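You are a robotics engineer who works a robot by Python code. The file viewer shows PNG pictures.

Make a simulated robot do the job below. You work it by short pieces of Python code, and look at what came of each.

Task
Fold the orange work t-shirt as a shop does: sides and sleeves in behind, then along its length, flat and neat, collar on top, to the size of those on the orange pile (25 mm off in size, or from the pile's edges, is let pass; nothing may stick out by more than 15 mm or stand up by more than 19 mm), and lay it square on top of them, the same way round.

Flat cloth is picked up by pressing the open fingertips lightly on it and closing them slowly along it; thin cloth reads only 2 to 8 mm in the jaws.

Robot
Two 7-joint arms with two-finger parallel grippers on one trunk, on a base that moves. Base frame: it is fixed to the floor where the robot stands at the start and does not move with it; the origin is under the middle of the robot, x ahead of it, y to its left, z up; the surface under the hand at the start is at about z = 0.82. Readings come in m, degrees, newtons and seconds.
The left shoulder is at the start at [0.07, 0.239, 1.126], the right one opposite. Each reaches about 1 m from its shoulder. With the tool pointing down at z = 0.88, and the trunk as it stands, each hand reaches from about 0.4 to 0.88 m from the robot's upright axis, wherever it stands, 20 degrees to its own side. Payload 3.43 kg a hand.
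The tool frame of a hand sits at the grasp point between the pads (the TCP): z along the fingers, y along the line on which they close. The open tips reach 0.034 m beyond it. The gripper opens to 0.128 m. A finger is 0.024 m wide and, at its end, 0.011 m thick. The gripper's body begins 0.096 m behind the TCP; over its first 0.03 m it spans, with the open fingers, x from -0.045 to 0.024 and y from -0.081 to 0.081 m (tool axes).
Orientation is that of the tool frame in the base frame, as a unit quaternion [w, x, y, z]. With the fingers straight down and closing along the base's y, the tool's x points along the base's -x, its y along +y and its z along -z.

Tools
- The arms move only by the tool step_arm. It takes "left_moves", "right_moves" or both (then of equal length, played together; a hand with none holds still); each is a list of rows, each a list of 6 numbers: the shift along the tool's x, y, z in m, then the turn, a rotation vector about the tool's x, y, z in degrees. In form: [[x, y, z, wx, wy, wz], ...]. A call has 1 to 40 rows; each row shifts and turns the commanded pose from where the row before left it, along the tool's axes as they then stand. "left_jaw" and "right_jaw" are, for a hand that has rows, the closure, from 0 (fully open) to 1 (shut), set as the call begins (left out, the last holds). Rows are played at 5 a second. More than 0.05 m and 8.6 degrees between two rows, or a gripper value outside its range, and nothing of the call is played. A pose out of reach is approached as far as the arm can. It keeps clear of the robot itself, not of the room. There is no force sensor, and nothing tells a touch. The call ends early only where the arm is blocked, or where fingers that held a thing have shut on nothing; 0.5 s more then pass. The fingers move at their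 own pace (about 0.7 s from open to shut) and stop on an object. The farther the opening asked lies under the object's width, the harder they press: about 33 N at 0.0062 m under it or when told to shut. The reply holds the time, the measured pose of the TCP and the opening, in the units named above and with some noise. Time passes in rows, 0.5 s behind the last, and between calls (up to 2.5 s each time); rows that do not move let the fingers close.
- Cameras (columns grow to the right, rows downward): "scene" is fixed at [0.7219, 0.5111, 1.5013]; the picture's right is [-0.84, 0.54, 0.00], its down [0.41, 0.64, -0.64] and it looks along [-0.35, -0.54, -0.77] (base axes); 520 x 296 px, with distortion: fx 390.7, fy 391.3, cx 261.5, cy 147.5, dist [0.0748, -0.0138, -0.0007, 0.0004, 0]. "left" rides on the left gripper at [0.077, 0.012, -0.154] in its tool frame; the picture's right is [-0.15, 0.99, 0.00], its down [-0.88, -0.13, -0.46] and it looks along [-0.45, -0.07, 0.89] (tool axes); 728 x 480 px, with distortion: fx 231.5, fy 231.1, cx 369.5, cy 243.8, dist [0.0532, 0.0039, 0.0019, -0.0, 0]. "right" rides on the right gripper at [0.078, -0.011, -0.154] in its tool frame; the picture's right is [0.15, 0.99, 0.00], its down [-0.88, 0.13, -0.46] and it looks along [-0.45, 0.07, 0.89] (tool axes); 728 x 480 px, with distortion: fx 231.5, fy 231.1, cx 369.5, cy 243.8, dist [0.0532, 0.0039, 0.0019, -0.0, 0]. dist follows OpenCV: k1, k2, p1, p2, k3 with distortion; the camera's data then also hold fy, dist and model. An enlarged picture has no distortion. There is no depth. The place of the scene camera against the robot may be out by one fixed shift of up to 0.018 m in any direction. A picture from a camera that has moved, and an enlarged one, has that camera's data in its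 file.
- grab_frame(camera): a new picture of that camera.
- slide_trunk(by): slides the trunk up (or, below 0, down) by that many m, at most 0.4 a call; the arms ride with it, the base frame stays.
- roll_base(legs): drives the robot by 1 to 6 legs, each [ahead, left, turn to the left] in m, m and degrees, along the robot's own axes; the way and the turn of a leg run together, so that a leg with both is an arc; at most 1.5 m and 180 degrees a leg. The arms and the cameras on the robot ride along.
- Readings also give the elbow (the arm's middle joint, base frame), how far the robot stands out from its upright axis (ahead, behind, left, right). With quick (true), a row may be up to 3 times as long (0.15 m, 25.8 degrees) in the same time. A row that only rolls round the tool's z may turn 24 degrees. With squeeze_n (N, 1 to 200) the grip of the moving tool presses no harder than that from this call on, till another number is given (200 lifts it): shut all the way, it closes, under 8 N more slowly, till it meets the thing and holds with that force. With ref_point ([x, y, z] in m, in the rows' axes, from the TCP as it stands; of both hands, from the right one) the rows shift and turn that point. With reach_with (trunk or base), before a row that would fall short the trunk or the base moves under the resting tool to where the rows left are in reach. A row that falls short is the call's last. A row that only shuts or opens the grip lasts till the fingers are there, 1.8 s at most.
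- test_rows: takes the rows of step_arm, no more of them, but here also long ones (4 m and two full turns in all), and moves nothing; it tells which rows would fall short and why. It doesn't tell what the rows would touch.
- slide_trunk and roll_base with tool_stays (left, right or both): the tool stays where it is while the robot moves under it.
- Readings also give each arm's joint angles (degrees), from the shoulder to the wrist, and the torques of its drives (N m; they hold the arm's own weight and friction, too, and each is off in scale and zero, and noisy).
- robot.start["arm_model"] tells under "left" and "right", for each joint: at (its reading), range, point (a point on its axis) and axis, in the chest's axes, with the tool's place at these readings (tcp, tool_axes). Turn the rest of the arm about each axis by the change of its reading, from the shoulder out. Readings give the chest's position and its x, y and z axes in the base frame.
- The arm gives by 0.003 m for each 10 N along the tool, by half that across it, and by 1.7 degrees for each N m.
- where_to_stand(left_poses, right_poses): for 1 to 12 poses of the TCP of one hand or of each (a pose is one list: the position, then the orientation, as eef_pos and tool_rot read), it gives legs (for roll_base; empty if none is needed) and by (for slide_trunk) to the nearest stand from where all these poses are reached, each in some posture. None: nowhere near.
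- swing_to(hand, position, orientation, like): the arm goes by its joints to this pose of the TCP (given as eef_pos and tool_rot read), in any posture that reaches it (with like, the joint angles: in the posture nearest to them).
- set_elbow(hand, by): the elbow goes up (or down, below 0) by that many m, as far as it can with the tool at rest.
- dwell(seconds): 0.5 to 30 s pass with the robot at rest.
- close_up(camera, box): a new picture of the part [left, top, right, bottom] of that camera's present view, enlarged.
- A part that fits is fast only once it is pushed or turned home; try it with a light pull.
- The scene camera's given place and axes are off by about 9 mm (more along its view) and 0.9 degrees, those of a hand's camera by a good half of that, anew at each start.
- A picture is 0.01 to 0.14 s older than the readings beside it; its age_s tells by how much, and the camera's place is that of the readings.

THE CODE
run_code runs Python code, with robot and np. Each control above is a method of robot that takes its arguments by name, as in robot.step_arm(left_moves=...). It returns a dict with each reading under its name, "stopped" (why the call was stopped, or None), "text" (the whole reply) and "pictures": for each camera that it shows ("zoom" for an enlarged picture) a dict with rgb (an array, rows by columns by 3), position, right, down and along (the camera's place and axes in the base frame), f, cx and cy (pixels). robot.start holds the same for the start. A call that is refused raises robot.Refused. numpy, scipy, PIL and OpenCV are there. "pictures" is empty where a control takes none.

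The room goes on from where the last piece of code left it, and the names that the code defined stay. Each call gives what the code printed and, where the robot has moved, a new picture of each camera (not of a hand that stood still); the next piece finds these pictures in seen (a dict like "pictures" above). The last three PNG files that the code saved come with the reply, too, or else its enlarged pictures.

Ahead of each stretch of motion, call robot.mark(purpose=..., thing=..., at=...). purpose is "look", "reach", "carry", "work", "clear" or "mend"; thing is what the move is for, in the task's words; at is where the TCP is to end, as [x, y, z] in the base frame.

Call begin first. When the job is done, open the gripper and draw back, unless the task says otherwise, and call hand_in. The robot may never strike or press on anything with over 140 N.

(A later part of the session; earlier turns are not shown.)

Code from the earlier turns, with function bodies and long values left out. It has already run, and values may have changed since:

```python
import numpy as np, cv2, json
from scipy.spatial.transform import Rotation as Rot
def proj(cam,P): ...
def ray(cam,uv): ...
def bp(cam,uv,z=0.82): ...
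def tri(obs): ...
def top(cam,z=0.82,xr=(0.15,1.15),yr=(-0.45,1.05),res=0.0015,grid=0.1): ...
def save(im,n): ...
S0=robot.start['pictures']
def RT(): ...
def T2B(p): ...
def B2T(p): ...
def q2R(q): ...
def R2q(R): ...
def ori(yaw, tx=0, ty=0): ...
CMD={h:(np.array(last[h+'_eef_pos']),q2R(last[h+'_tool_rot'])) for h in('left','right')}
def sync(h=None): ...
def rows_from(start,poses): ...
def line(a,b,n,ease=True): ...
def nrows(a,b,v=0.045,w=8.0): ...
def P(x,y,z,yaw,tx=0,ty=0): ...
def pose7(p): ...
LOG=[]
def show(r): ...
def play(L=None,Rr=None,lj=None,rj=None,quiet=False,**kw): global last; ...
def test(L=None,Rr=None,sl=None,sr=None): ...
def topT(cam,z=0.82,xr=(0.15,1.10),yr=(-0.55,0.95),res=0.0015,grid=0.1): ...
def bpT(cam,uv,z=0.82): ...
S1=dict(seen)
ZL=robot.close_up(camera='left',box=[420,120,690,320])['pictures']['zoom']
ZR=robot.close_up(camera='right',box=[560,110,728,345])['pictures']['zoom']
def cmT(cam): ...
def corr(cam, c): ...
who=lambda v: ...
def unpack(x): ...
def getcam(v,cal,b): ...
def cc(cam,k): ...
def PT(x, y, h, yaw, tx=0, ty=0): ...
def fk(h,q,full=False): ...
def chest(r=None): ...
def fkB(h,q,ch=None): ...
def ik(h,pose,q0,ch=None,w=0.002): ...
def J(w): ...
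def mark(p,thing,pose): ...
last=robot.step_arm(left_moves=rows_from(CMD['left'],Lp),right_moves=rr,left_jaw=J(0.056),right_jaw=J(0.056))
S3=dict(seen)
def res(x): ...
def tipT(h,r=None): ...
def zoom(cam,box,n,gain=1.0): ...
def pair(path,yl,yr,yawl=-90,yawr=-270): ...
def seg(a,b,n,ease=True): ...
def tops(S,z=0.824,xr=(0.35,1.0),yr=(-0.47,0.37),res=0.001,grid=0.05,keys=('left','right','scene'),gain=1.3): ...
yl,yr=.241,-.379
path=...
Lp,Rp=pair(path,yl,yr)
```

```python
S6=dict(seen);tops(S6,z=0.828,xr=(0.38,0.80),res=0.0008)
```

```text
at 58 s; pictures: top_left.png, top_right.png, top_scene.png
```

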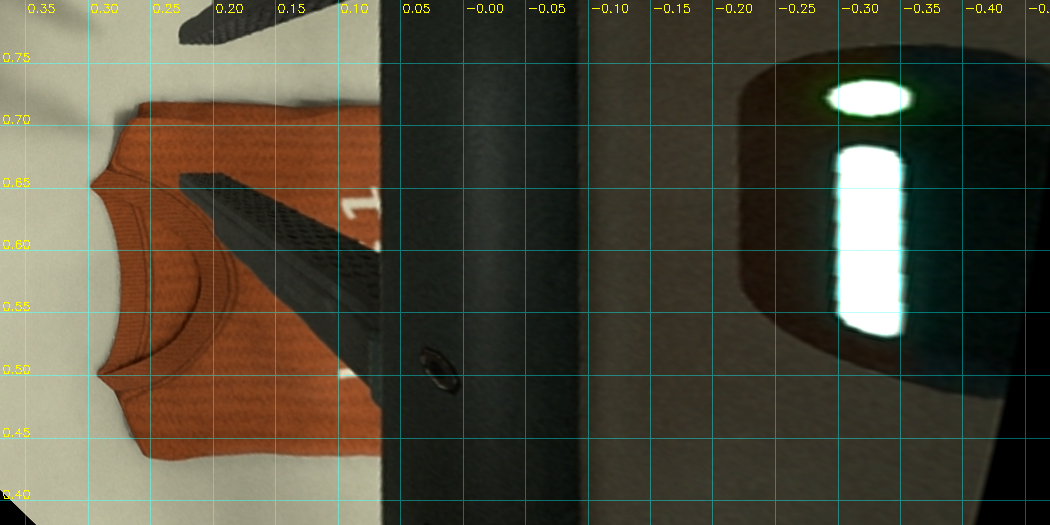

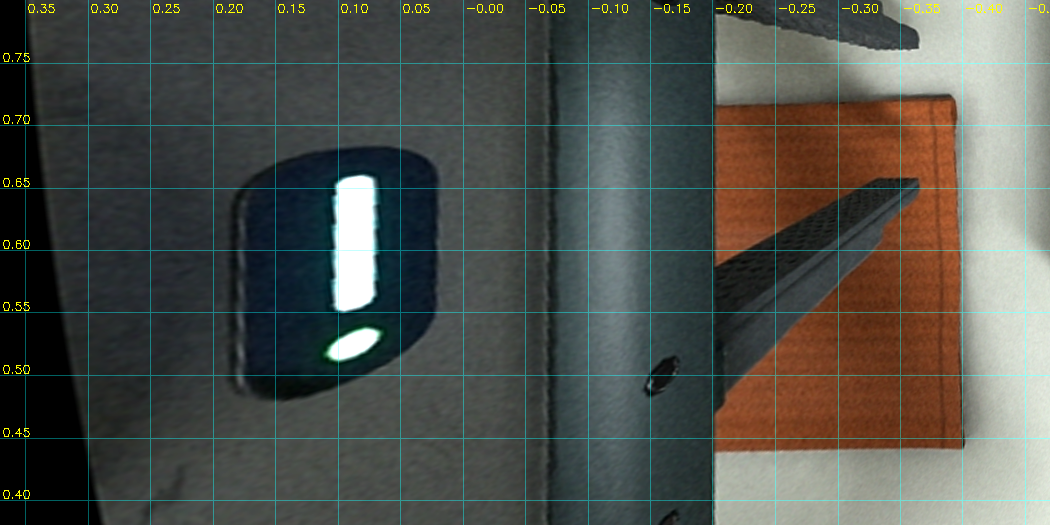

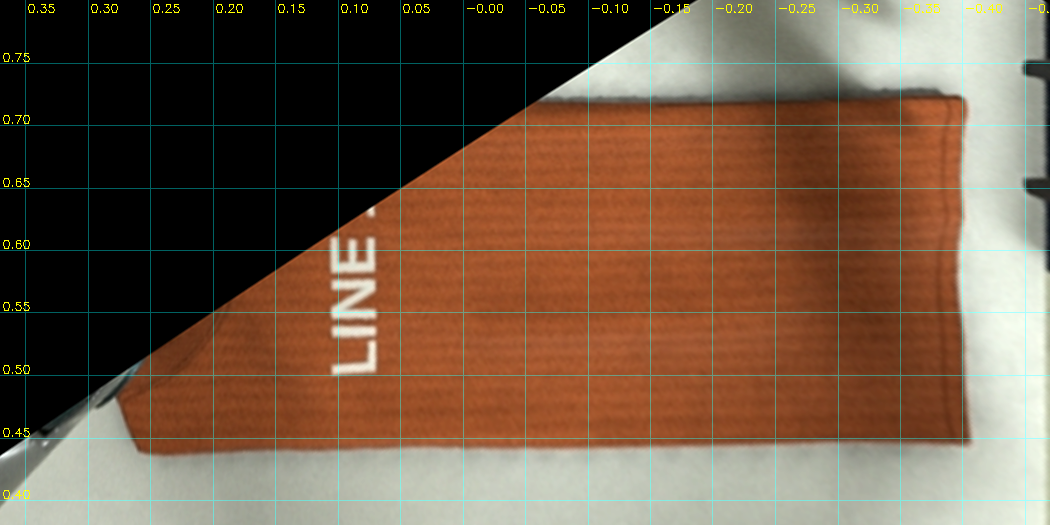

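```python
for i,r in enumerate(LOG): print(i,r['time_s'],list(r['pictures'].keys()),r['stands out'])
r=[x for x in LOG if abs(x['time_s']-49.6)<0.2][0]
def crop(im,b,s=4,g=2.0): return np.clip(cv2.resize(im[b[1]:b[3],b[0]:b[2]],None,fx=s,fy=s,interpolation=cv2.INTER_CUBIC)*g,0,255).astype(np.uint8)
if r['pictures']:
    save(np.hstack([crop(r['pictures']['left']['rgb'],(150,130,320,330),3),crop(r['pictures']['right']['rgb'],(440,150,610,350),3)]),'z1.png')
save(crop(S1['left']['rgb'],(560,0,728,380),3),'z2.png')
```

```text
0 1.5 [] [0.68, 0.3, 0.68, 0.35]
1 8.8 [] [0.68, 0.3, 0.63, 0.35]
2 13.3 [] [0.54, 0.3, 0.63, 0.71]
3 14.4 [] [0.54, 0.3, 0.63, 0.71]
4 15.1 [] [0.54, 0.3, 0.63, 0.71]
5 15.6 [] [0.54, 0.3, 0.63, 0.71]
6 16.1 [] [0.54, 0.3, 0.63, 0.71]
7 16.8 [] [0.54, 0.3, 0.63, 0.71]
8 17.4 [] [0.54, 0.3, 0.63, 0.71]
9 18.4 [] [0.54, 0.3, 0.63, 0.71]
10 23.8 [] [0.54, 0.3, 0.63, 0.71]
11 26.1 [] [0.66, 0.3, 0.6, 0.67]
12 28.8 [] [0.79, 0.3, 0.52, 0.58]
13 32.3 [] [0.62, 0.3, 0.62, 0.69]
14 35.4 [] [0.49, 0.3, 0.65, 0.73]
15 37.7 [] [0.48, 0.3, 0.65, 0.73]
16 40.1 [] [0.78, 0.3, 0.52, 0.59]
17 41.0 [] [0.78, 0.3, 0.52, 0.59]
18 41.9 [] [0.78, 0.3, 0.53, 0.59]
19 43.3 [] [0.78, 0.3, 0.53, 0.59]
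20 44.1 [] [0.77, 0.3, 0.53, 0.6]
21 44.9 [] [0.77, 0.3, 0.54, 0.6]
22 46.3 [] [0.76, 0.3, 0.54, 0.6]
23 49.6 [] [0.54, 0.3, 0.62, 0.7]
24 52.4 [] [0.66, 0.3, 0.59, 0.66]
25 55.5 [] [0.82, 0.3, 0.49, 0.55]
26 58.4 [] [0.78, 0.3, 0.52, 0.59]
at 58 s; pictures: z2.png
```

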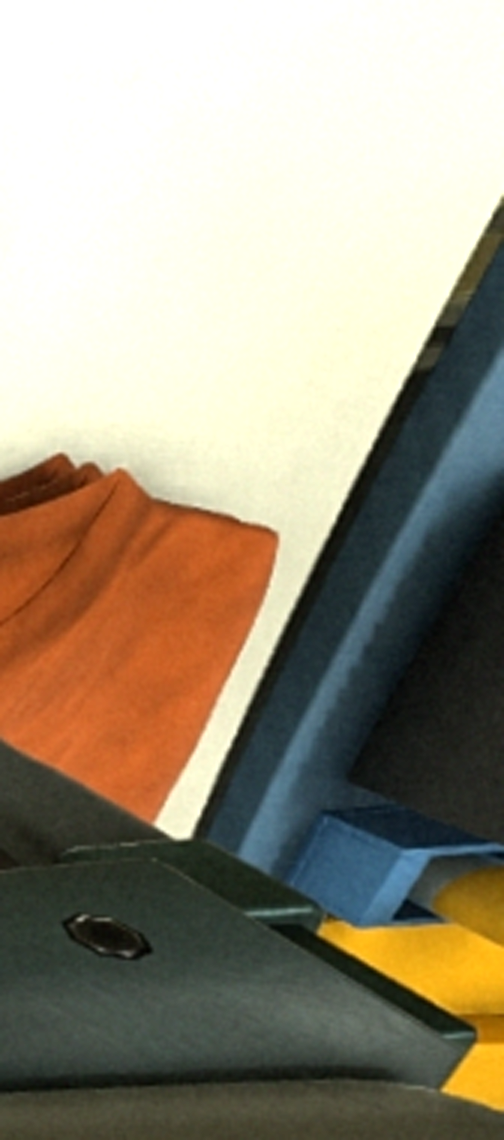

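```python
def cam_at(h,r):
    r0=robot.start;c0=S0[h];Ra=q2R(r0[h+'_tool_rot']);Rb=q2R(r[h+'_tool_rot']);D=Rb*Ra.inv()
    c=dict(c0);c['position']=np.array(r[h+'_eef_pos'])+D.apply(c0['position']-np.array(r0[h+'_eef_pos']))
    for k in('right','down','along'): c[k]=D.apply(c0[k])
    return cc(c,h)
cr,cl=cam_at('right',LOG[23]),cam_at('left',LOG[23])
for z in(0.1,0.2,0.3):
    print(z,'R',np.round(bp(cr,[(499,203),(514,232),(513,241)],z)[:,:2],2).tolist(),'L',np.round(bp(cl,[(222,163),(205,195),(207,206),(257,262),(271,272)],z)[:,:2],2).tolist())
# chest front from scene + left
sc=cc(S3['scene'],'scene')
print('chest lower edge candidates')
for z in(0.85,0.9,0.95): print(z,np.round(bp(sc,[(330,40),(375,75),(392,85),(340,125),(385,148)],z)[:,:2],2).tolist())
zoom('right',[600,230,728,480],'z1.png',2.0);zoom('left',[0,250,160,480],'z2.png',2.0)
```

```text
0.1 R [[-0.21, -0.21], [-0.35, -0.07], [-0.37, -0.02]] L [[-0.21, 0.25], [-0.35, 0.12], [-0.37, 0.07], [-0.25, -0.28], [-0.2, -0.36]]
0.2 R [[-0.15, -0.23], [-0.28, -0.1], [-0.3, -0.06]] L [[-0.15, 0.26], [-0.28, 0.14], [-0.3, 0.09], [-0.19, -0.23], [-0.14, -0.3]]
0.3 R [[-0.09, -0.26], [-0.21, -0.14], [-0.22, -0.1]] L [[-0.09, 0.26], [-0.21, 0.16], [-0.22, 0.11], [-0.13, -0.17], [-0.08, -0.24]]
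chest lower edge candidates
0.85 [[-0.04, -0.18], [0.04, -0.02], [0.05, 0.03], [0.24, -0.02], [0.25, 0.1]]
0.9 [[0.03, -0.16], [0.1, -0.0], [0.11, 0.04], [0.29, -0.0], [0.3, 0.1]]
0.95 [[0.1, -0.13], [0.16, 0.01], [0.17, 0.05], [0.34, 0.01], [0.35, 0.11]]
at 58 s; pictures: z1.png, z2.png
```

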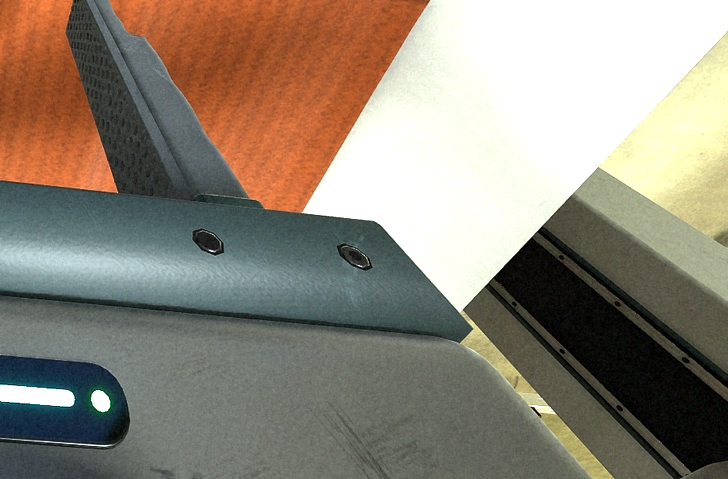

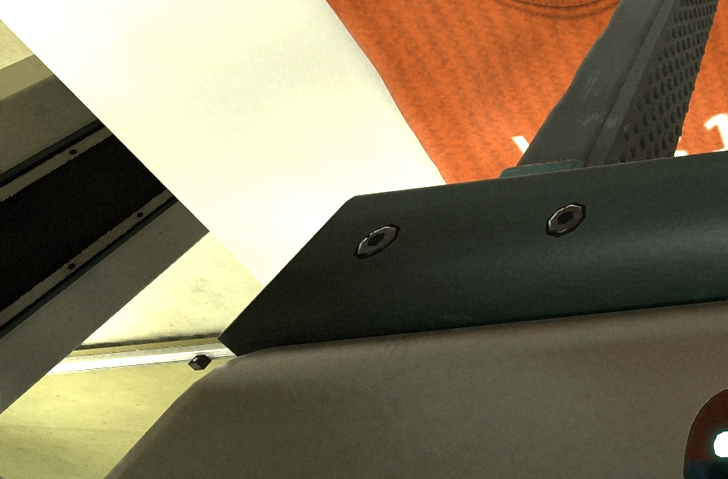

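```python
YM=-0.072;XA,XB=0.476,0.682;HALF=(XB-XA)/2
def duo(cx,cy,h,rot,lean=0,half=None):
    # rot 0: hands along X' (left far); rot 90: hands along Y' (left at left). lean about the line of the hands
    half=HALF if half is None else half
    u=np.array([np.cos(np.radians(rot)),np.sin(np.radians(rot))])
    o=[]
    for s in(1,-1):
        o.append(PT(cx+s*half*u[0],cy+s*half*u[1],h,-180+rot,lean*u[0],lean*u[1]))
    return o
def duos(path,half=None):
    d=[duo(*p,half=half) for p in path];return [a for a,b in d],[b for a,b in d]
def rel(p,bx=0,by=0.48,bh=6):
    Rz=Rot.from_euler('z',-bh,degrees=True);return (T2B(Rz.apply(B2T(p[0])-[bx,by,0])),Rz*p[1])
cx=(XA+XB)/2
Lp,Rp=duos([(cx,YM,.03,0,0),(cx,YM,0,0,0),(cx,YM+.07,.18,0,0),(cx-.01,YM+.15,.375,0,0),(.50,.10,.385,42,-8)])
L2,R2=duos([(.42,.638,.385,90,-12),(.43,.638,.36,90,-12),(.6,.638,.22,90,-8),(.80,.638,.07,90,-6),(.855,.638,.075,90,-17),(.80,.638,.2,90,-12)])
Lp+=[rel(p) for p in L2];Rp+=[rel(p) for p in R2]
test(Lp,Rp)
for h,ps in(('left',Lp),('right',Rp)):
    q=last[h+'_joint angles']
    for p in ps:
        q,e=ik(h,p,q);print(h,np.round(q),round(e,4),np.round(B2T(fkB(h,q)[2][3]),2))
```

```text
every row is in reach
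left [  94.    1.  -99.   64.   98.  -84. -117.] 0.0 [0.5  0.21 1.15]
left [  92.    0. -100.   64.   97.  -81. -117.] 0.0 [0.5  0.21 1.14]
left [ 106.    9.  -94.   68.  105.  -94. -121.] 0.0 [0.48 0.27 1.24]
left [ 119.   11.  -89.   56.  111. -111. -132.] 0.0 [0.44 0.29 1.33]
left [ 127.   34.  -92.   89.  120. -100.  -79.] 0.0 [0.37 0.45 1.35]
left [143.  46. -98. 116. 126. -96. -26.] 0.0 [0.27 0.52 1.38]
left [141.  47. -99. 118. 123. -94. -25.] 0.0 [0.27 0.53 1.37]
left [ 121.   37. -108.  100.  108.  -83.  -37.] 0.0 [0.38 0.47 1.31]
left [  99.   15. -109.   48.  106.  -78.  -66.] 0.0 [0.49 0.32 1.18]
left [  99.   14. -109.   46.  101.  -68.  -65.] 0.0 [0.49 0.31 1.18]
left [ 110.   17. -108.   52.  106.  -82.  -63.] 0.0 [0.47 0.34 1.26]
right [ 104.   26. -107.  121.  -85.   74.   93.] 0.0 [ 0.46 -0.4   1.21]
right [ 101.   25. -109.  121.  -89.   72.   94.] 0.0 [ 0.47 -0.39  1.19]
right [114.  17. -96. 111. -68.  84.  91.] 0.0 [ 0.45 -0.34  1.29]
right [127.   5. -85.  85. -53. 100.  85.] 0.0 [ 0.41 -0.25  1.39]
right [126.   8. -76.  96. -56. 108.  54.] 0.0 [ 0.41 -0.27  1.38]
right [121.  11. -67. 105. -63. 111.  18.] 0.0 [ 0.43 -0.3   1.35]
right [118.  12. -68. 107. -66. 109.  19.] 0.0 [ 0.44 -0.3   1.34]
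right [104.  15. -81.  93. -84. 101.  -5.] 0.0 [ 0.48 -0.32  1.23]
right [ 92.   2. -89.  44. -94.  88. -42.] 0.0 [ 0.5  -0.23  1.14]
right [  93.    2.  -91.   42. -100.   80.  -42.] 0.0 [ 0.5  -0.22  1.14]
right [102.   4. -87.  48. -93.  93. -40.] 0.0 [ 0.49 -0.24  1.22]
at 58 s; pictures: scene
```

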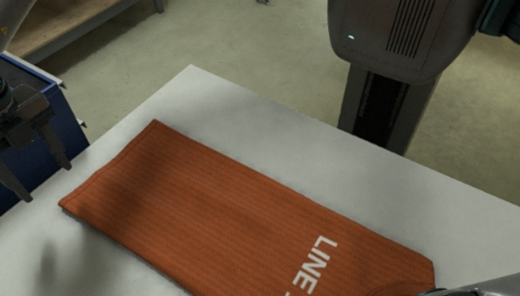

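```python
gl,gr=duo(cx,YM,.035,0,0)
mark('reach','orange work t-shirt, middle of its length',gl)
n=15
play(line(CMD['left'],gl,n),line(CMD['right'],gr,n),lj=J(0.068),rj=J(0.068))
```

```text
left T [ 0.6834 -0.0719  0.8886] err [ 0.0014  0.0001 -0.0004] ang 0.18 w 0.0694 q [95.0, 0.6, -99.0, 64.7, 98.0, -84.0, -116.8] tau [25.24, 0.64, 8.81, -2.59, 0.28, -0.03, 0.06] elb [0.365, 0.399, 1.158]
right T [ 0.475  -0.0745  0.89  ] err [-0.001  -0.0025  0.001 ] ang 0.13 w 0.0675 q [105.7, 26.0, -108.3, 122.7, -84.2, 73.0, 93.7] tau [23.18, 0.18, 6.47, -1.63, 0.1, -0.08, 0.36] elb [0.581, -0.175, 1.223]
t 62.4 stopped None chest [0.0053, 0.0014, 1.125] base [-0.0021, -0.0005, 24.4]
at 62 s; pictures: scene, right, left
```

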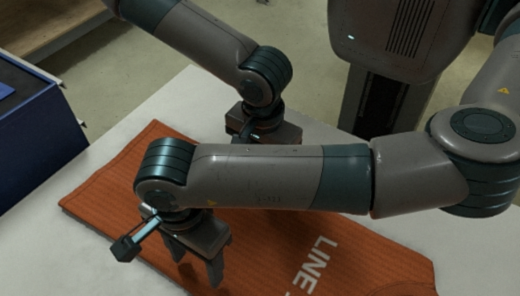

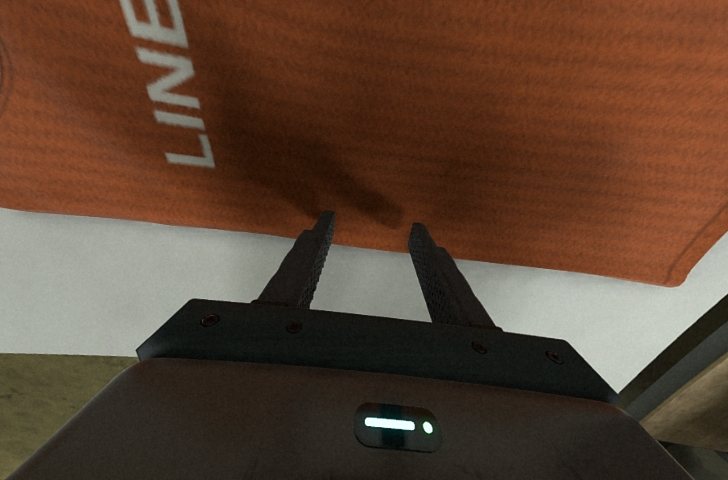

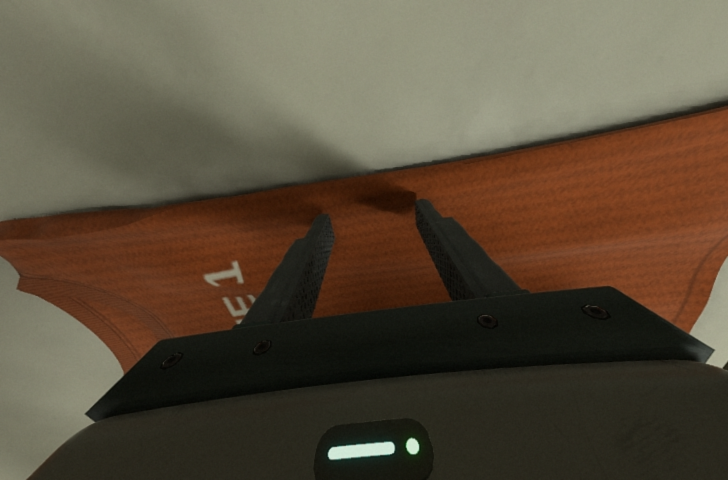

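```python
S7=dict(seen);tops(S7,z=0.827,xr=(0.38,0.80),res=0.0008,keys=('left','right'))
```

```text
at 62 s; pictures: top_left.png, top_right.png
```

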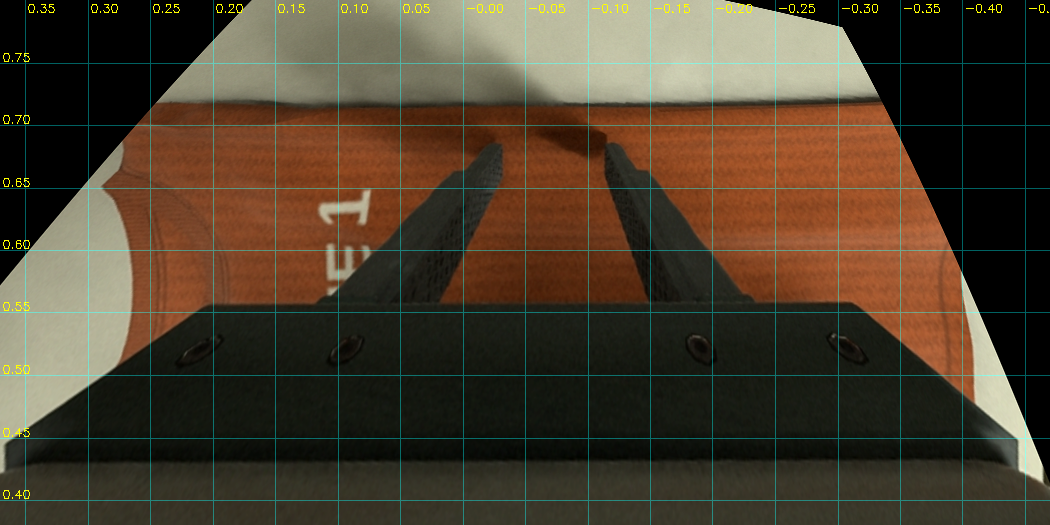

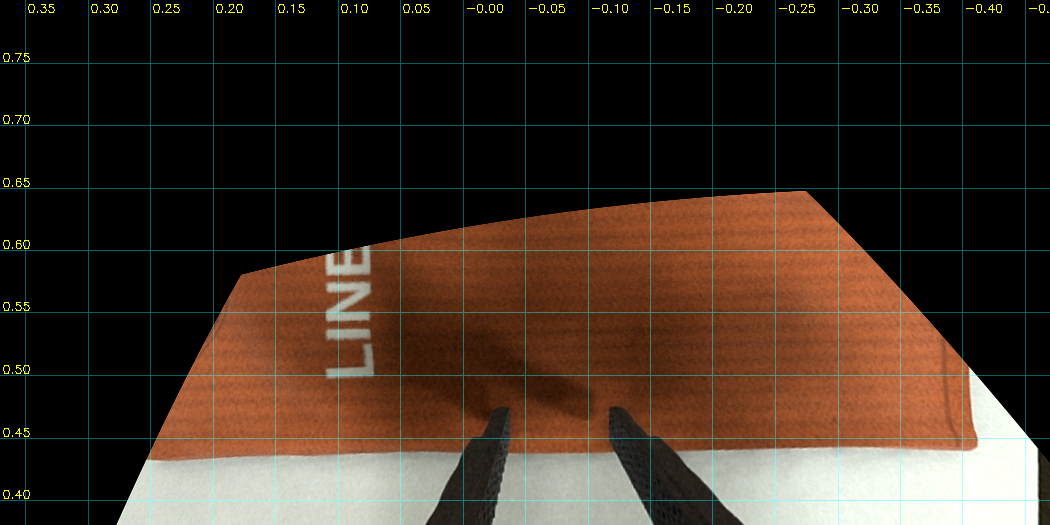

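```python
# take out the small drift between my record of the aim and the readings
CMD['left']=(CMD['left'][0]+T2B([0.001,0,0]),CMD['left'][1]);CMD['right']=(CMD['right'][0]+T2B([-0.0007,-0.0022,0]),CMD['right'][1])
Lp,Rp=duos([(cx,YM,.018,0,0),(cx,YM,.007,0,0),(cx,YM,.001,0,0)])
mark('reach','orange work t-shirt, middle of its length',Lp[-1])
play(Lp,Rp)
mark('work','orange work t-shirt, pinch the length fold',Lp[-1])
for w in(0.058,0.049,0.040,0.031):
    r=play(Lp[-1:],Rp[-1:],lj=J(w),rj=J(w),quiet=True);print(r['left_width'],r['right_width'],np.round(B2T(r['left_eef_pos']),4),np.round(B2T(r['right_eef_pos']),4))
zoom('left',[300,140,450,250],'z1.png',1.5);zoom('right',[300,190,460,300],'z2.png',1.5)
```

```text
left T [ 0.682  -0.0719  0.8587] err [0.     0.0001 0.0037] ang 0.17 w 0.0667 q [92.4, 0.5, -99.5, 64.5, 96.0, -82.4, -116.7] tau [20.59, 0.11, 6.43, -2.65, 0.3, 0.15, 0.14] elb [0.367, 0.398, 1.138]
right T [ 0.4755 -0.0717  0.8586] err [-0.0005  0.0003  0.0036] ang 0.17 w 0.0675 q [102.4, 25.2, -110.0, 122.0, -88.3, 71.7, 94.7] tau [20.99, -1.16, 5.33, -1.51, -0.05, -0.25, 0.37] elb [0.585, -0.167, 1.201]
t 63.5 stopped None chest [0.0039, 0.001, 1.1253] base [-0.0021, -0.0005, 24.4]
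0.0569 0.0577 [ 0.6823 -0.0723  0.8587] [ 0.4757 -0.0713  0.8585]
0.0472 0.048 [ 0.682  -0.0722  0.8586] [ 0.4756 -0.0711  0.8585]
0.0402 0.0394 [ 0.6821 -0.0721  0.8587] [ 0.476  -0.0711  0.8585]
0.0308 0.0296 [ 0.6823 -0.0718  0.8588] [ 0.476  -0.0715  0.8585]
at 67 s; pictures: scene, right, left, z1.png, z2.png
```

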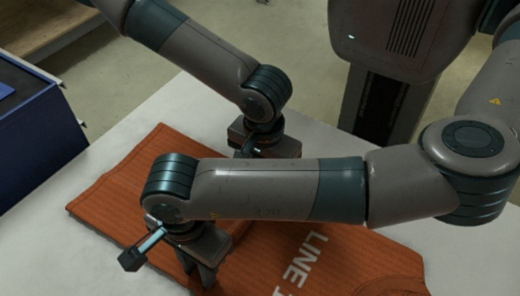

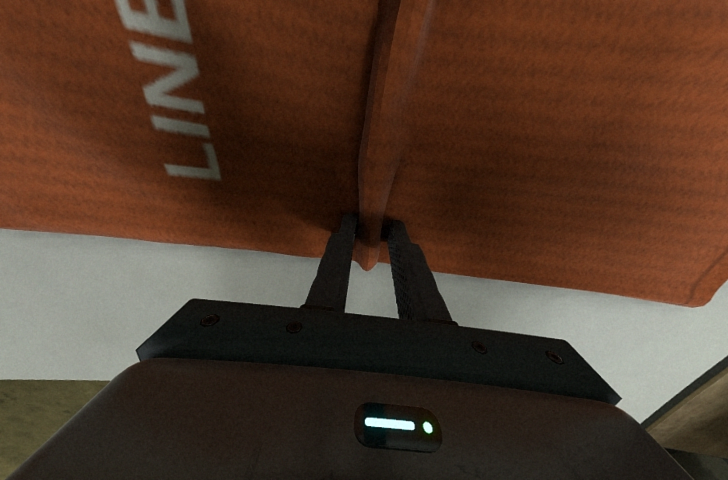

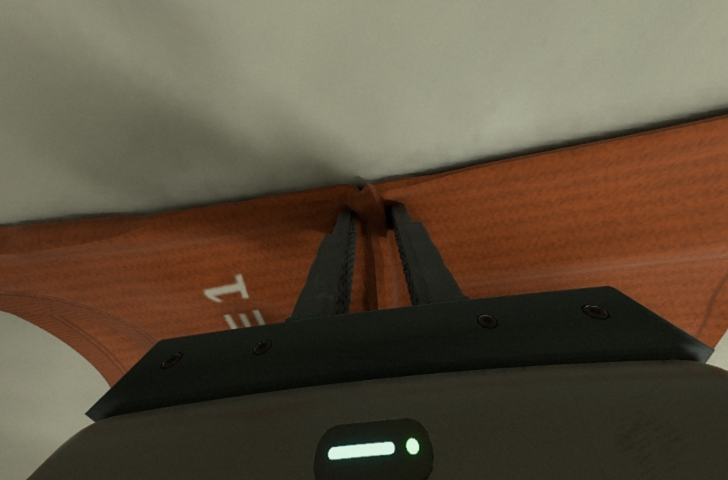

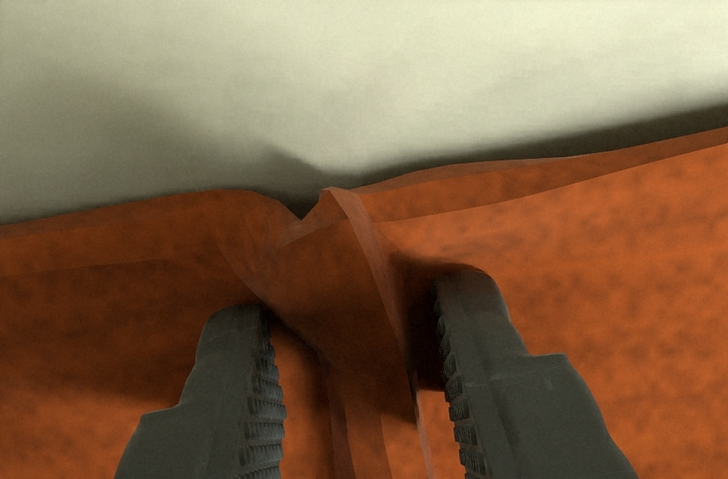

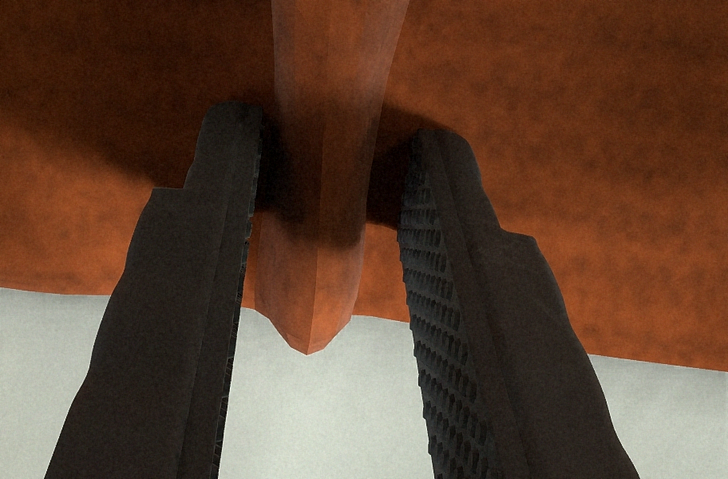

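```python
r=play(Lp[-1:],Rp[-1:],lj=J(0.022),rj=J(0.022),quiet=True);print(r['left_width'],r['right_width'])
play(Lp[-1:]*2,Rp[-1:]*2,lj=1,rj=1)
zoom('left',[300,140,450,250],'z1.png',1.5);zoom('right',[300,190,460,300],'z2.png',1.5)
```

```text
0.0215 0.0222
left T [ 0.6821 -0.0724  0.8592] err [ 0.0001 -0.0004  0.0042] ang 0.24 w 0.0074 q [92.3, 0.5, -99.3, 64.4, 95.8, -82.5, -116.8] tau [21.0, 1.6, 5.52, -2.33, -0.23, -0.28, 0.19] elb [0.367, 0.398, 1.137]
right T [ 0.4757 -0.0711  0.8586] err [-0.0003  0.0009  0.0036] ang 0.37 w 0.0082 q [102.3, 25.3, -109.8, 121.8, -88.0, 71.7, 94.2] tau [20.33, 0.38, 4.2, -1.02, 0.21, 0.36, 0.35] elb [0.585, -0.167, 1.2]
t 69.0 stopped None chest [0.0038, 0.0009, 1.1251] base [-0.0021, -0.0005, 24.4]
at 69 s; pictures: scene, right, left, z1.png, z2.png
```

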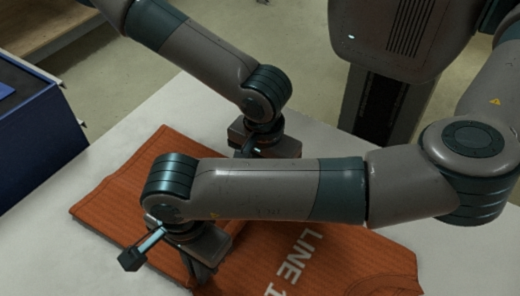

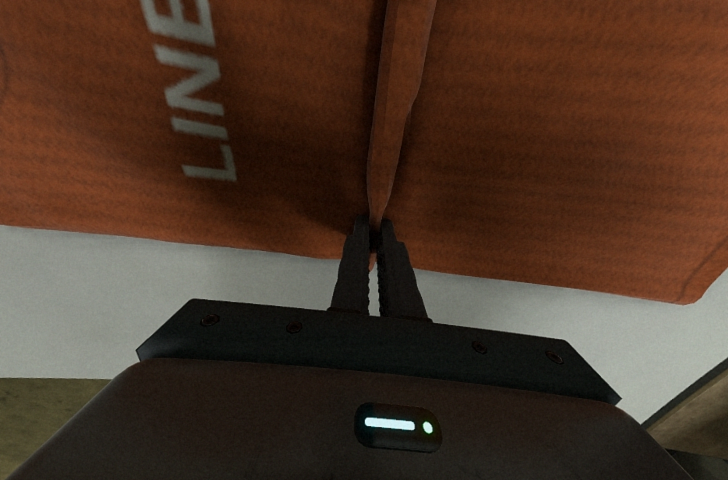

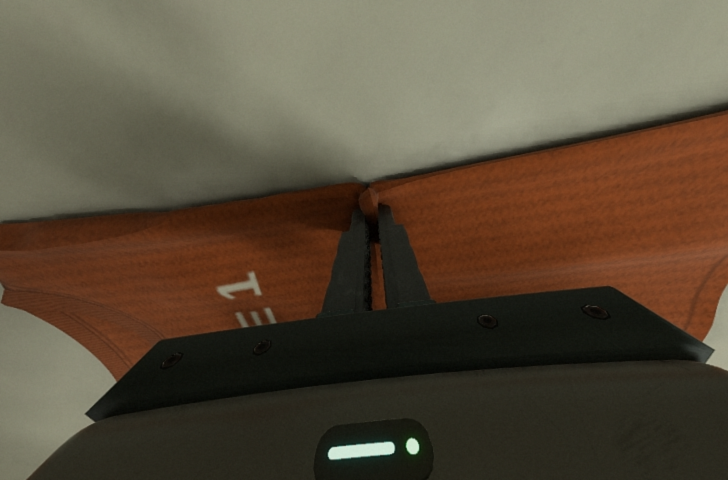

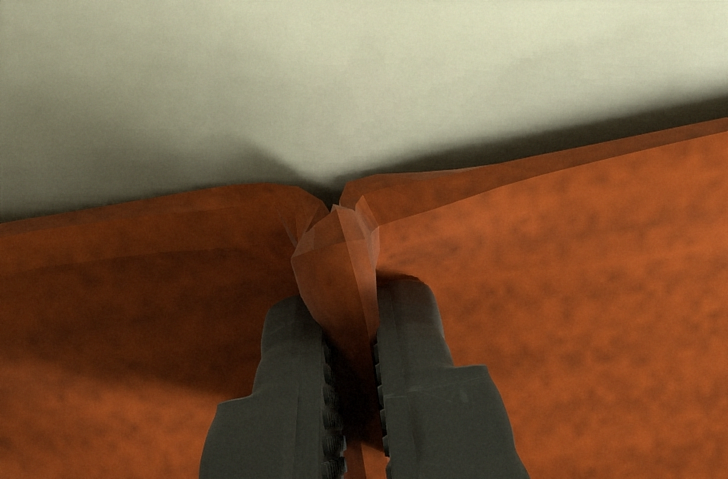

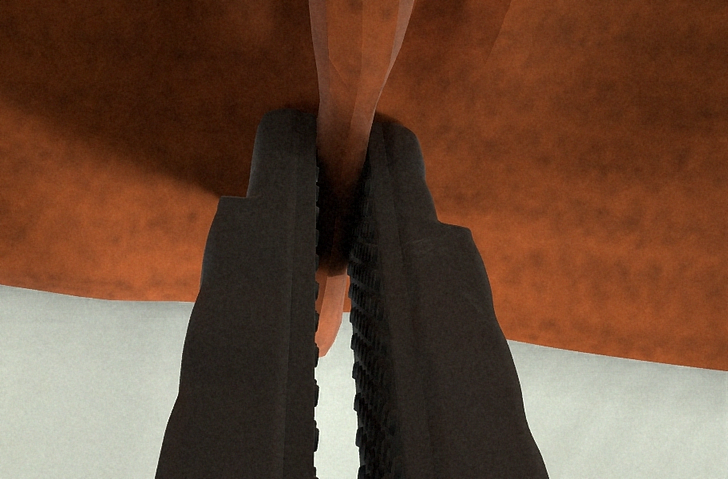

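```python
path=[(cx,YM+.002,.014,0,0)]+seg((cx,YM+.002,.014,0,0),(cx,YM+.08,.20,0,0),8)
Lp,Rp=duos(path,HALF+0.001)
mark('work','orange work t-shirt, fold along its length',duo(cx-.01,YM+.15,.375,0,0)[0])
play(Lp,Rp)
zoom('left',[230,100,520,320],'z1.png',1.5)
```

```text
left T [0.6829 0.0088 1.0533] err [-0.0001  0.0008 -0.0007] ang 0.24 w 0.0074 q [106.8, 9.5, -92.6, 68.5, 105.1, -96.2, -120.8] tau [25.0, 1.06, 8.91, -3.65, 0.21, 0.02, 0.13] elb [0.322, 0.452, 1.248]
right T [0.4752 0.0082 1.0552] err [0.0002 0.0002 0.0012] ang 0.41 w 0.0082 q [117.7, 16.4, -96.0, 109.7, -64.1, 83.4, 90.3] tau [23.68, 1.12, 7.02, -4.63, 0.2, 0.05, 0.34] elb [0.54, -0.116, 1.318]
t 71.4 stopped None chest [0.0049, 0.0021, 1.1254] base [-0.0021, -0.0005, 24.4]
at 72 s; pictures: scene, right, left, z1.png
```

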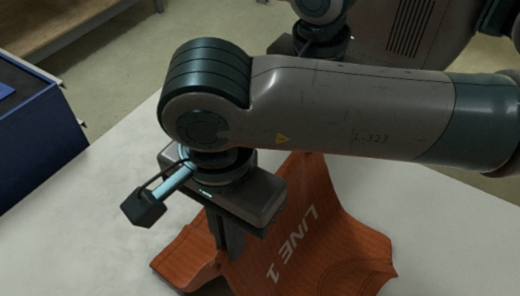

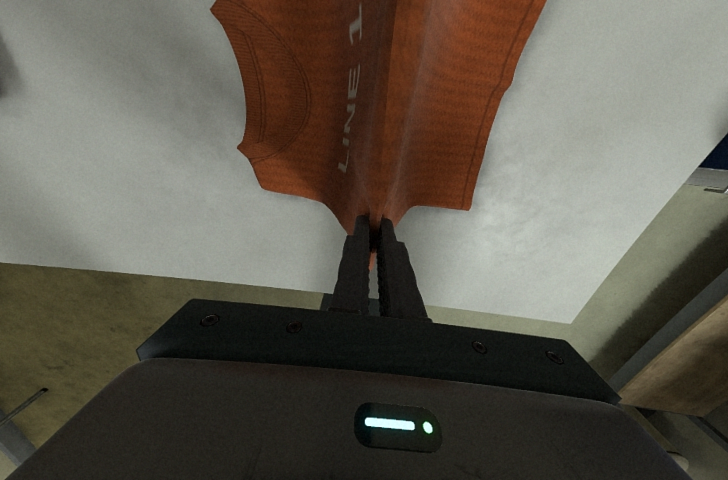

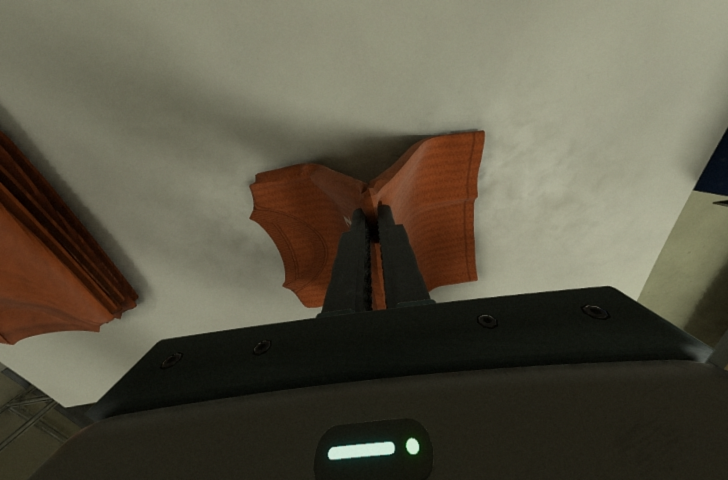

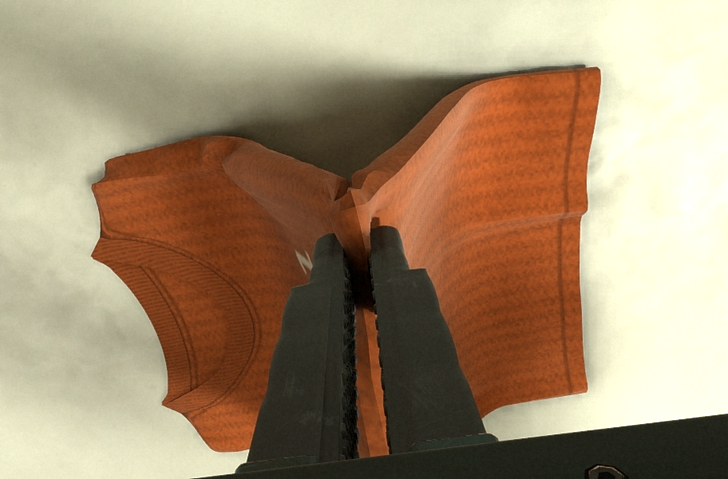

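```python
c=cc(seen['left'],'left');print(np.round(bp(c,[(484,130),(477,281),(255,174),(307,306)],0.826),3))
c=cc(seen['right'],'right');print(np.round(bp(c,[(470,210),(263,190)],0.826),3))
path=seg((cx,YM+.08,.20,0,0),(cx-.01,YM+.13,.385,0,-0),9)
Lp,Rp=duos(path,HALF+0.001)
play(Lp,Rp)
zoom('left',[260,110,490,320],'z1.png',1.5);zoom('right',[230,0,520,300],'z2.png',1.5)
```

```text
[[ 0.718 -0.163  0.826]
 [ 0.446 -0.17   0.826]
 [ 0.71   0.185  0.826]
 [ 0.435  0.18   0.826]]
[[ 0.449 -0.169  0.826]
 [ 0.431  0.183  0.826]]
left T [0.673  0.059  1.2383] err [-0.      0.001  -0.0007] ang 0.24 w 0.0074 q [122.3, 8.1, -94.5, 52.5, 115.7, -109.2, -132.7] tau [24.4, 3.39, 6.98, -3.53, 0.32, 0.01, 0.18] elb [0.284, 0.423, 1.353]
right T [0.4655 0.0583 1.2404] err [0.0005 0.0003 0.0014] ang 0.3 w 0.0082 q [129.9, 8.1, -86.7, 87.1, -50.7, 99.3, 83.6] tau [21.2, 4.72, 5.57, -5.85, 0.09, -0.07, 0.37] elb [0.473, -0.079, 1.402]
t 74.8 stopped None chest [0.0046, 0.0023, 1.1257] base [-0.0021, -0.0005, 24.4]
at 76 s; pictures: scene, right, left, z1.png, z2.png
```

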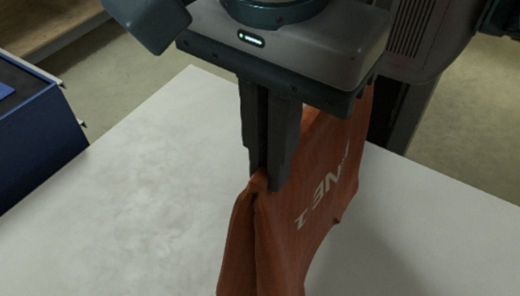

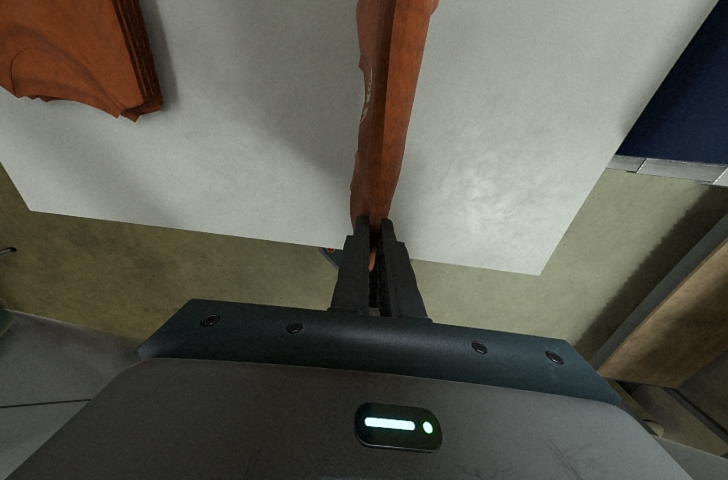

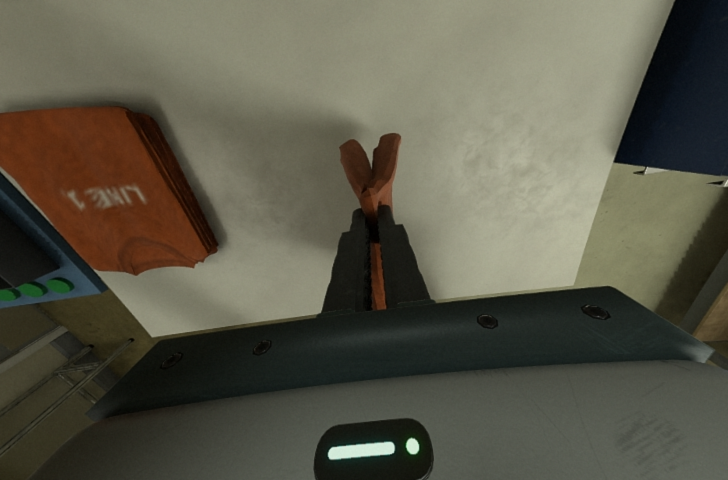

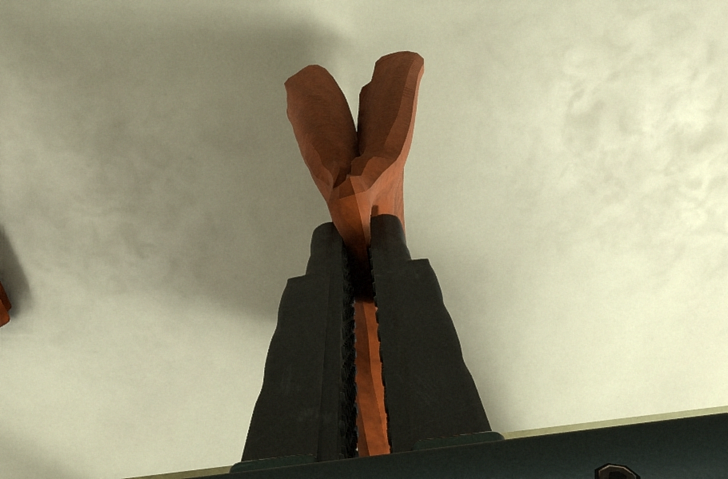

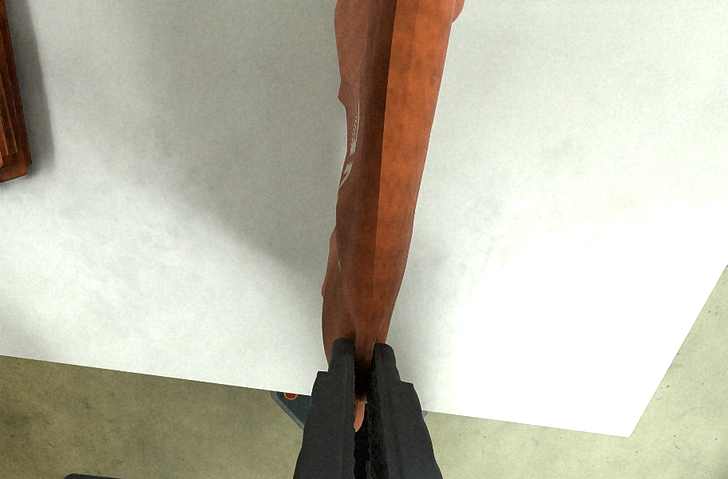

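```python
S8=dict(seen);cl,cr=cc(S8['left'],'left'),cc(S8['right'],'right')
print('floor things',np.round(bp(cl,[(131,341),(90,348),(62,328)],0),2),np.round(bp(cr,[(12,250),(5,310),(130,345)],0),2))
print('table corner',np.round(bp(cl,[(152,337)],0.82),3),np.round(bp(cr,[(31,210)],0.82),3))
print('cart corner',np.round(bp(cl,[(105,291)],0.82),3),np.round(bp(cl,[(105,291)],0.7),3))
Z8L=zoom('left',[0,90,240,300],'z1.png',1.4);Z8R=zoom('right',[0,0,200,135],'z2.png',1.4)
zoom('left',[0,260,200,440],'z3.png',2.2)
```

```text
floor things [[-0.53  2.15  0.  ]
 [-0.54  2.46  0.  ]
 [-0.31  2.49  0.  ]] [[-0.53  2.15  0.  ]
 [-1.05  2.4   0.  ]
 [-1.36  1.75  0.  ]]
table corner [[0.225 0.839 0.82 ]] [[0.224 0.841 0.82 ]]
cart corner [[0.42  0.858 0.82 ]] [[0.351 1.028 0.7  ]]
at 76 s; pictures: z1.png, z2.png, z3.png
```

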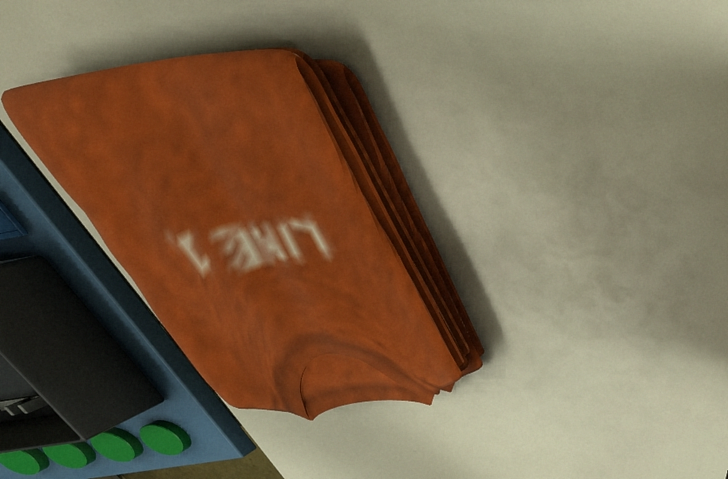

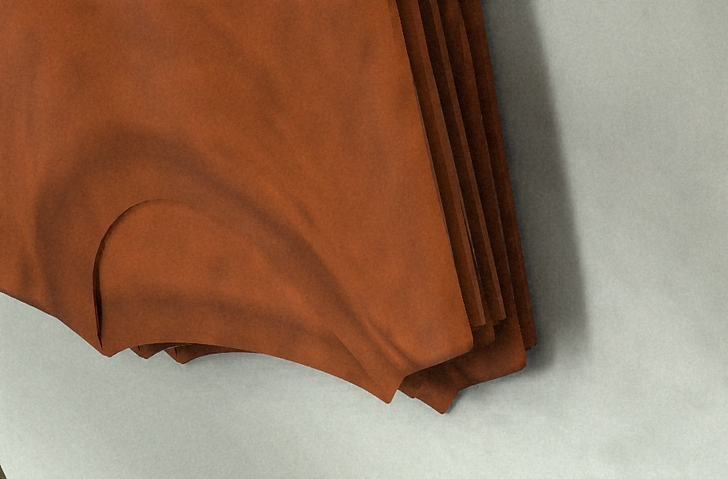

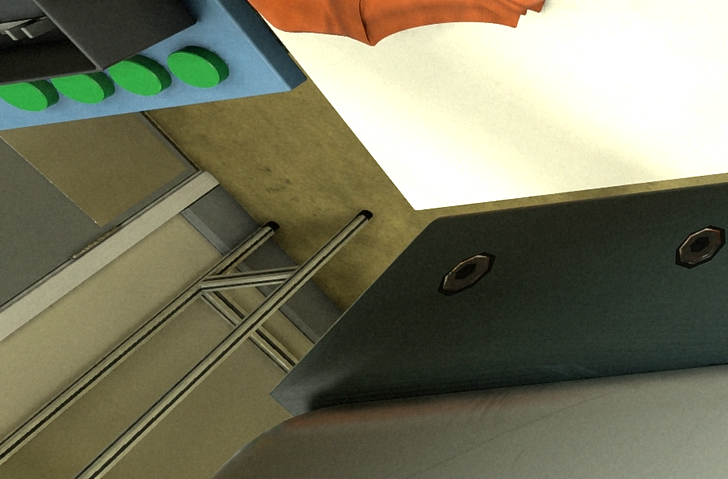

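```python
zl,zr,z8l,z8r=cc(ZL,'left'),cc(ZR,'right'),cc(Z8L,'left'),cc(Z8R,'right')
PILE={}
for n,o in {'tipR':[(z8l,(432,404)),(z8r,(388,403)),(zl,(224,128))],'tipL':[(z8l,(311,420)),(z8r,(108,357)),(zl,(479,93))],'shR':[(z8l,(463,372)),(z8r,(472,349)),(zr,(667,75))],'shL':[(z8l,(229,405)),(zl,(586,146))],'farR':[(z8l,(298,52)),(zr,(424,410))],'farL':[(z8l,(3,95)),(zr,(660,447))],'botTipR':[(z8r,(445,414)),(zl,(209,106)),(zr,(712,23))],'botShR':[(z8r,(526,367)),(zl,(114,178)),(zr,(595,72))],'neck':[(z8l,(345,352)),(z8r,(165,199)),(zl,(330,240))]}.items():
    p,e=tri(o);PILE[n]=p;print(n,np.round(p,4),np.round(e,4))
save(np.clip(top(z8l,0.87,(0.42,0.88),(0.44,0.84),0.0007,0.025)*1.4,0,255).astype(np.uint8),'z1.png')
```

```text
tipR [0.4735 0.5528 0.8621] [0.0023 0.002  0.0015]
tipL [0.4747 0.6995 0.8627] [0.0014 0.0018 0.0018]
shR [0.5102 0.4938 0.8683] [0.0027 0.0036 0.0028]
shL [0.5141 0.7627 0.8737] [0.0005 0.0005]
farR [0.8186 0.477  0.881 ] [0.0024 0.0024]
farL [0.8269 0.7363 0.8824] [0.0012 0.0012]
botTipR [0.4679 0.5593 0.8228] [0.0029 0.0013 0.0018]
botShR [0.5071 0.4974 0.8254] [0.0086 0.001  0.0078]
neck [0.5531 0.6194 0.8698] [0.0121 0.0078 0.0045]
at 76 s; pictures: z1.png
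```

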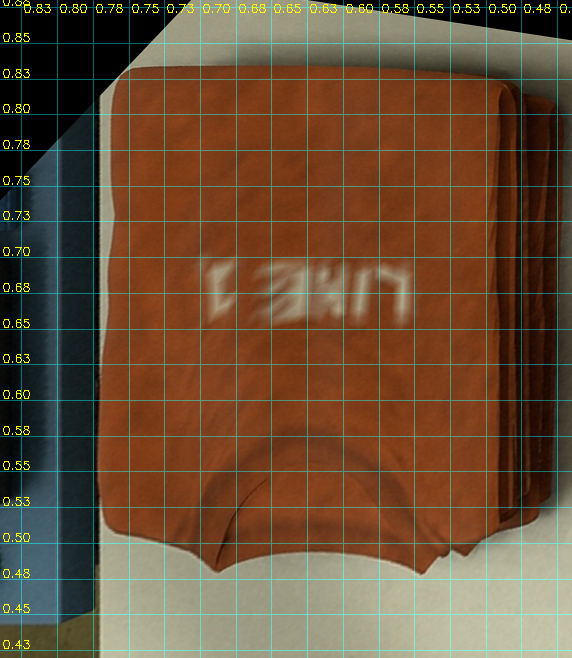

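```python
a=np.array((cx-.01,YM+.13,.385,0,0));b=np.array((0.428,0.106,.39,84,-10));n=16
path=[tuple(a+(b-a)*(0.25*s+0.75*(3*s*s-2*s**3))) for s in np.arange(1,n+1)/n]
Lp,Rp=duos(path,HALF+0.001)
test(Lp,Rp)
mark('carry','orange work t-shirt, to the orange pile',Lp[-1])
play(Lp,Rp)
```

```text
every row is in reach
left T [0.4321 0.2113 1.2427] err [-0.0009  0.0012 -0.0008] ang 0.26 w 0.007 q [147.6, 44.1, -103.1, 114.6, 129.5, -94.3, -27.7] tau [12.73, -11.79, 6.81, -6.5, 0.03, 0.03, 0.32] elb [0.018, 0.573, 1.4]
right T [0.4117 0.0035 1.2447] err [0.0005 0.0003 0.0012] ang 0.16 w 0.0078 q [130.0, 15.5, -77.5, 105.1, -56.0, 101.4, 12.2] tau [18.47, 2.88, 5.04, -6.03, -0.17, 0.16, 0.29] elb [0.487, -0.134, 1.402]
t 79.9 stopped None chest [0.003, 0.0025, 1.1253] base [-0.0021, -0.0005, 24.4]
at 80 s; pictures: scene, right, left
```

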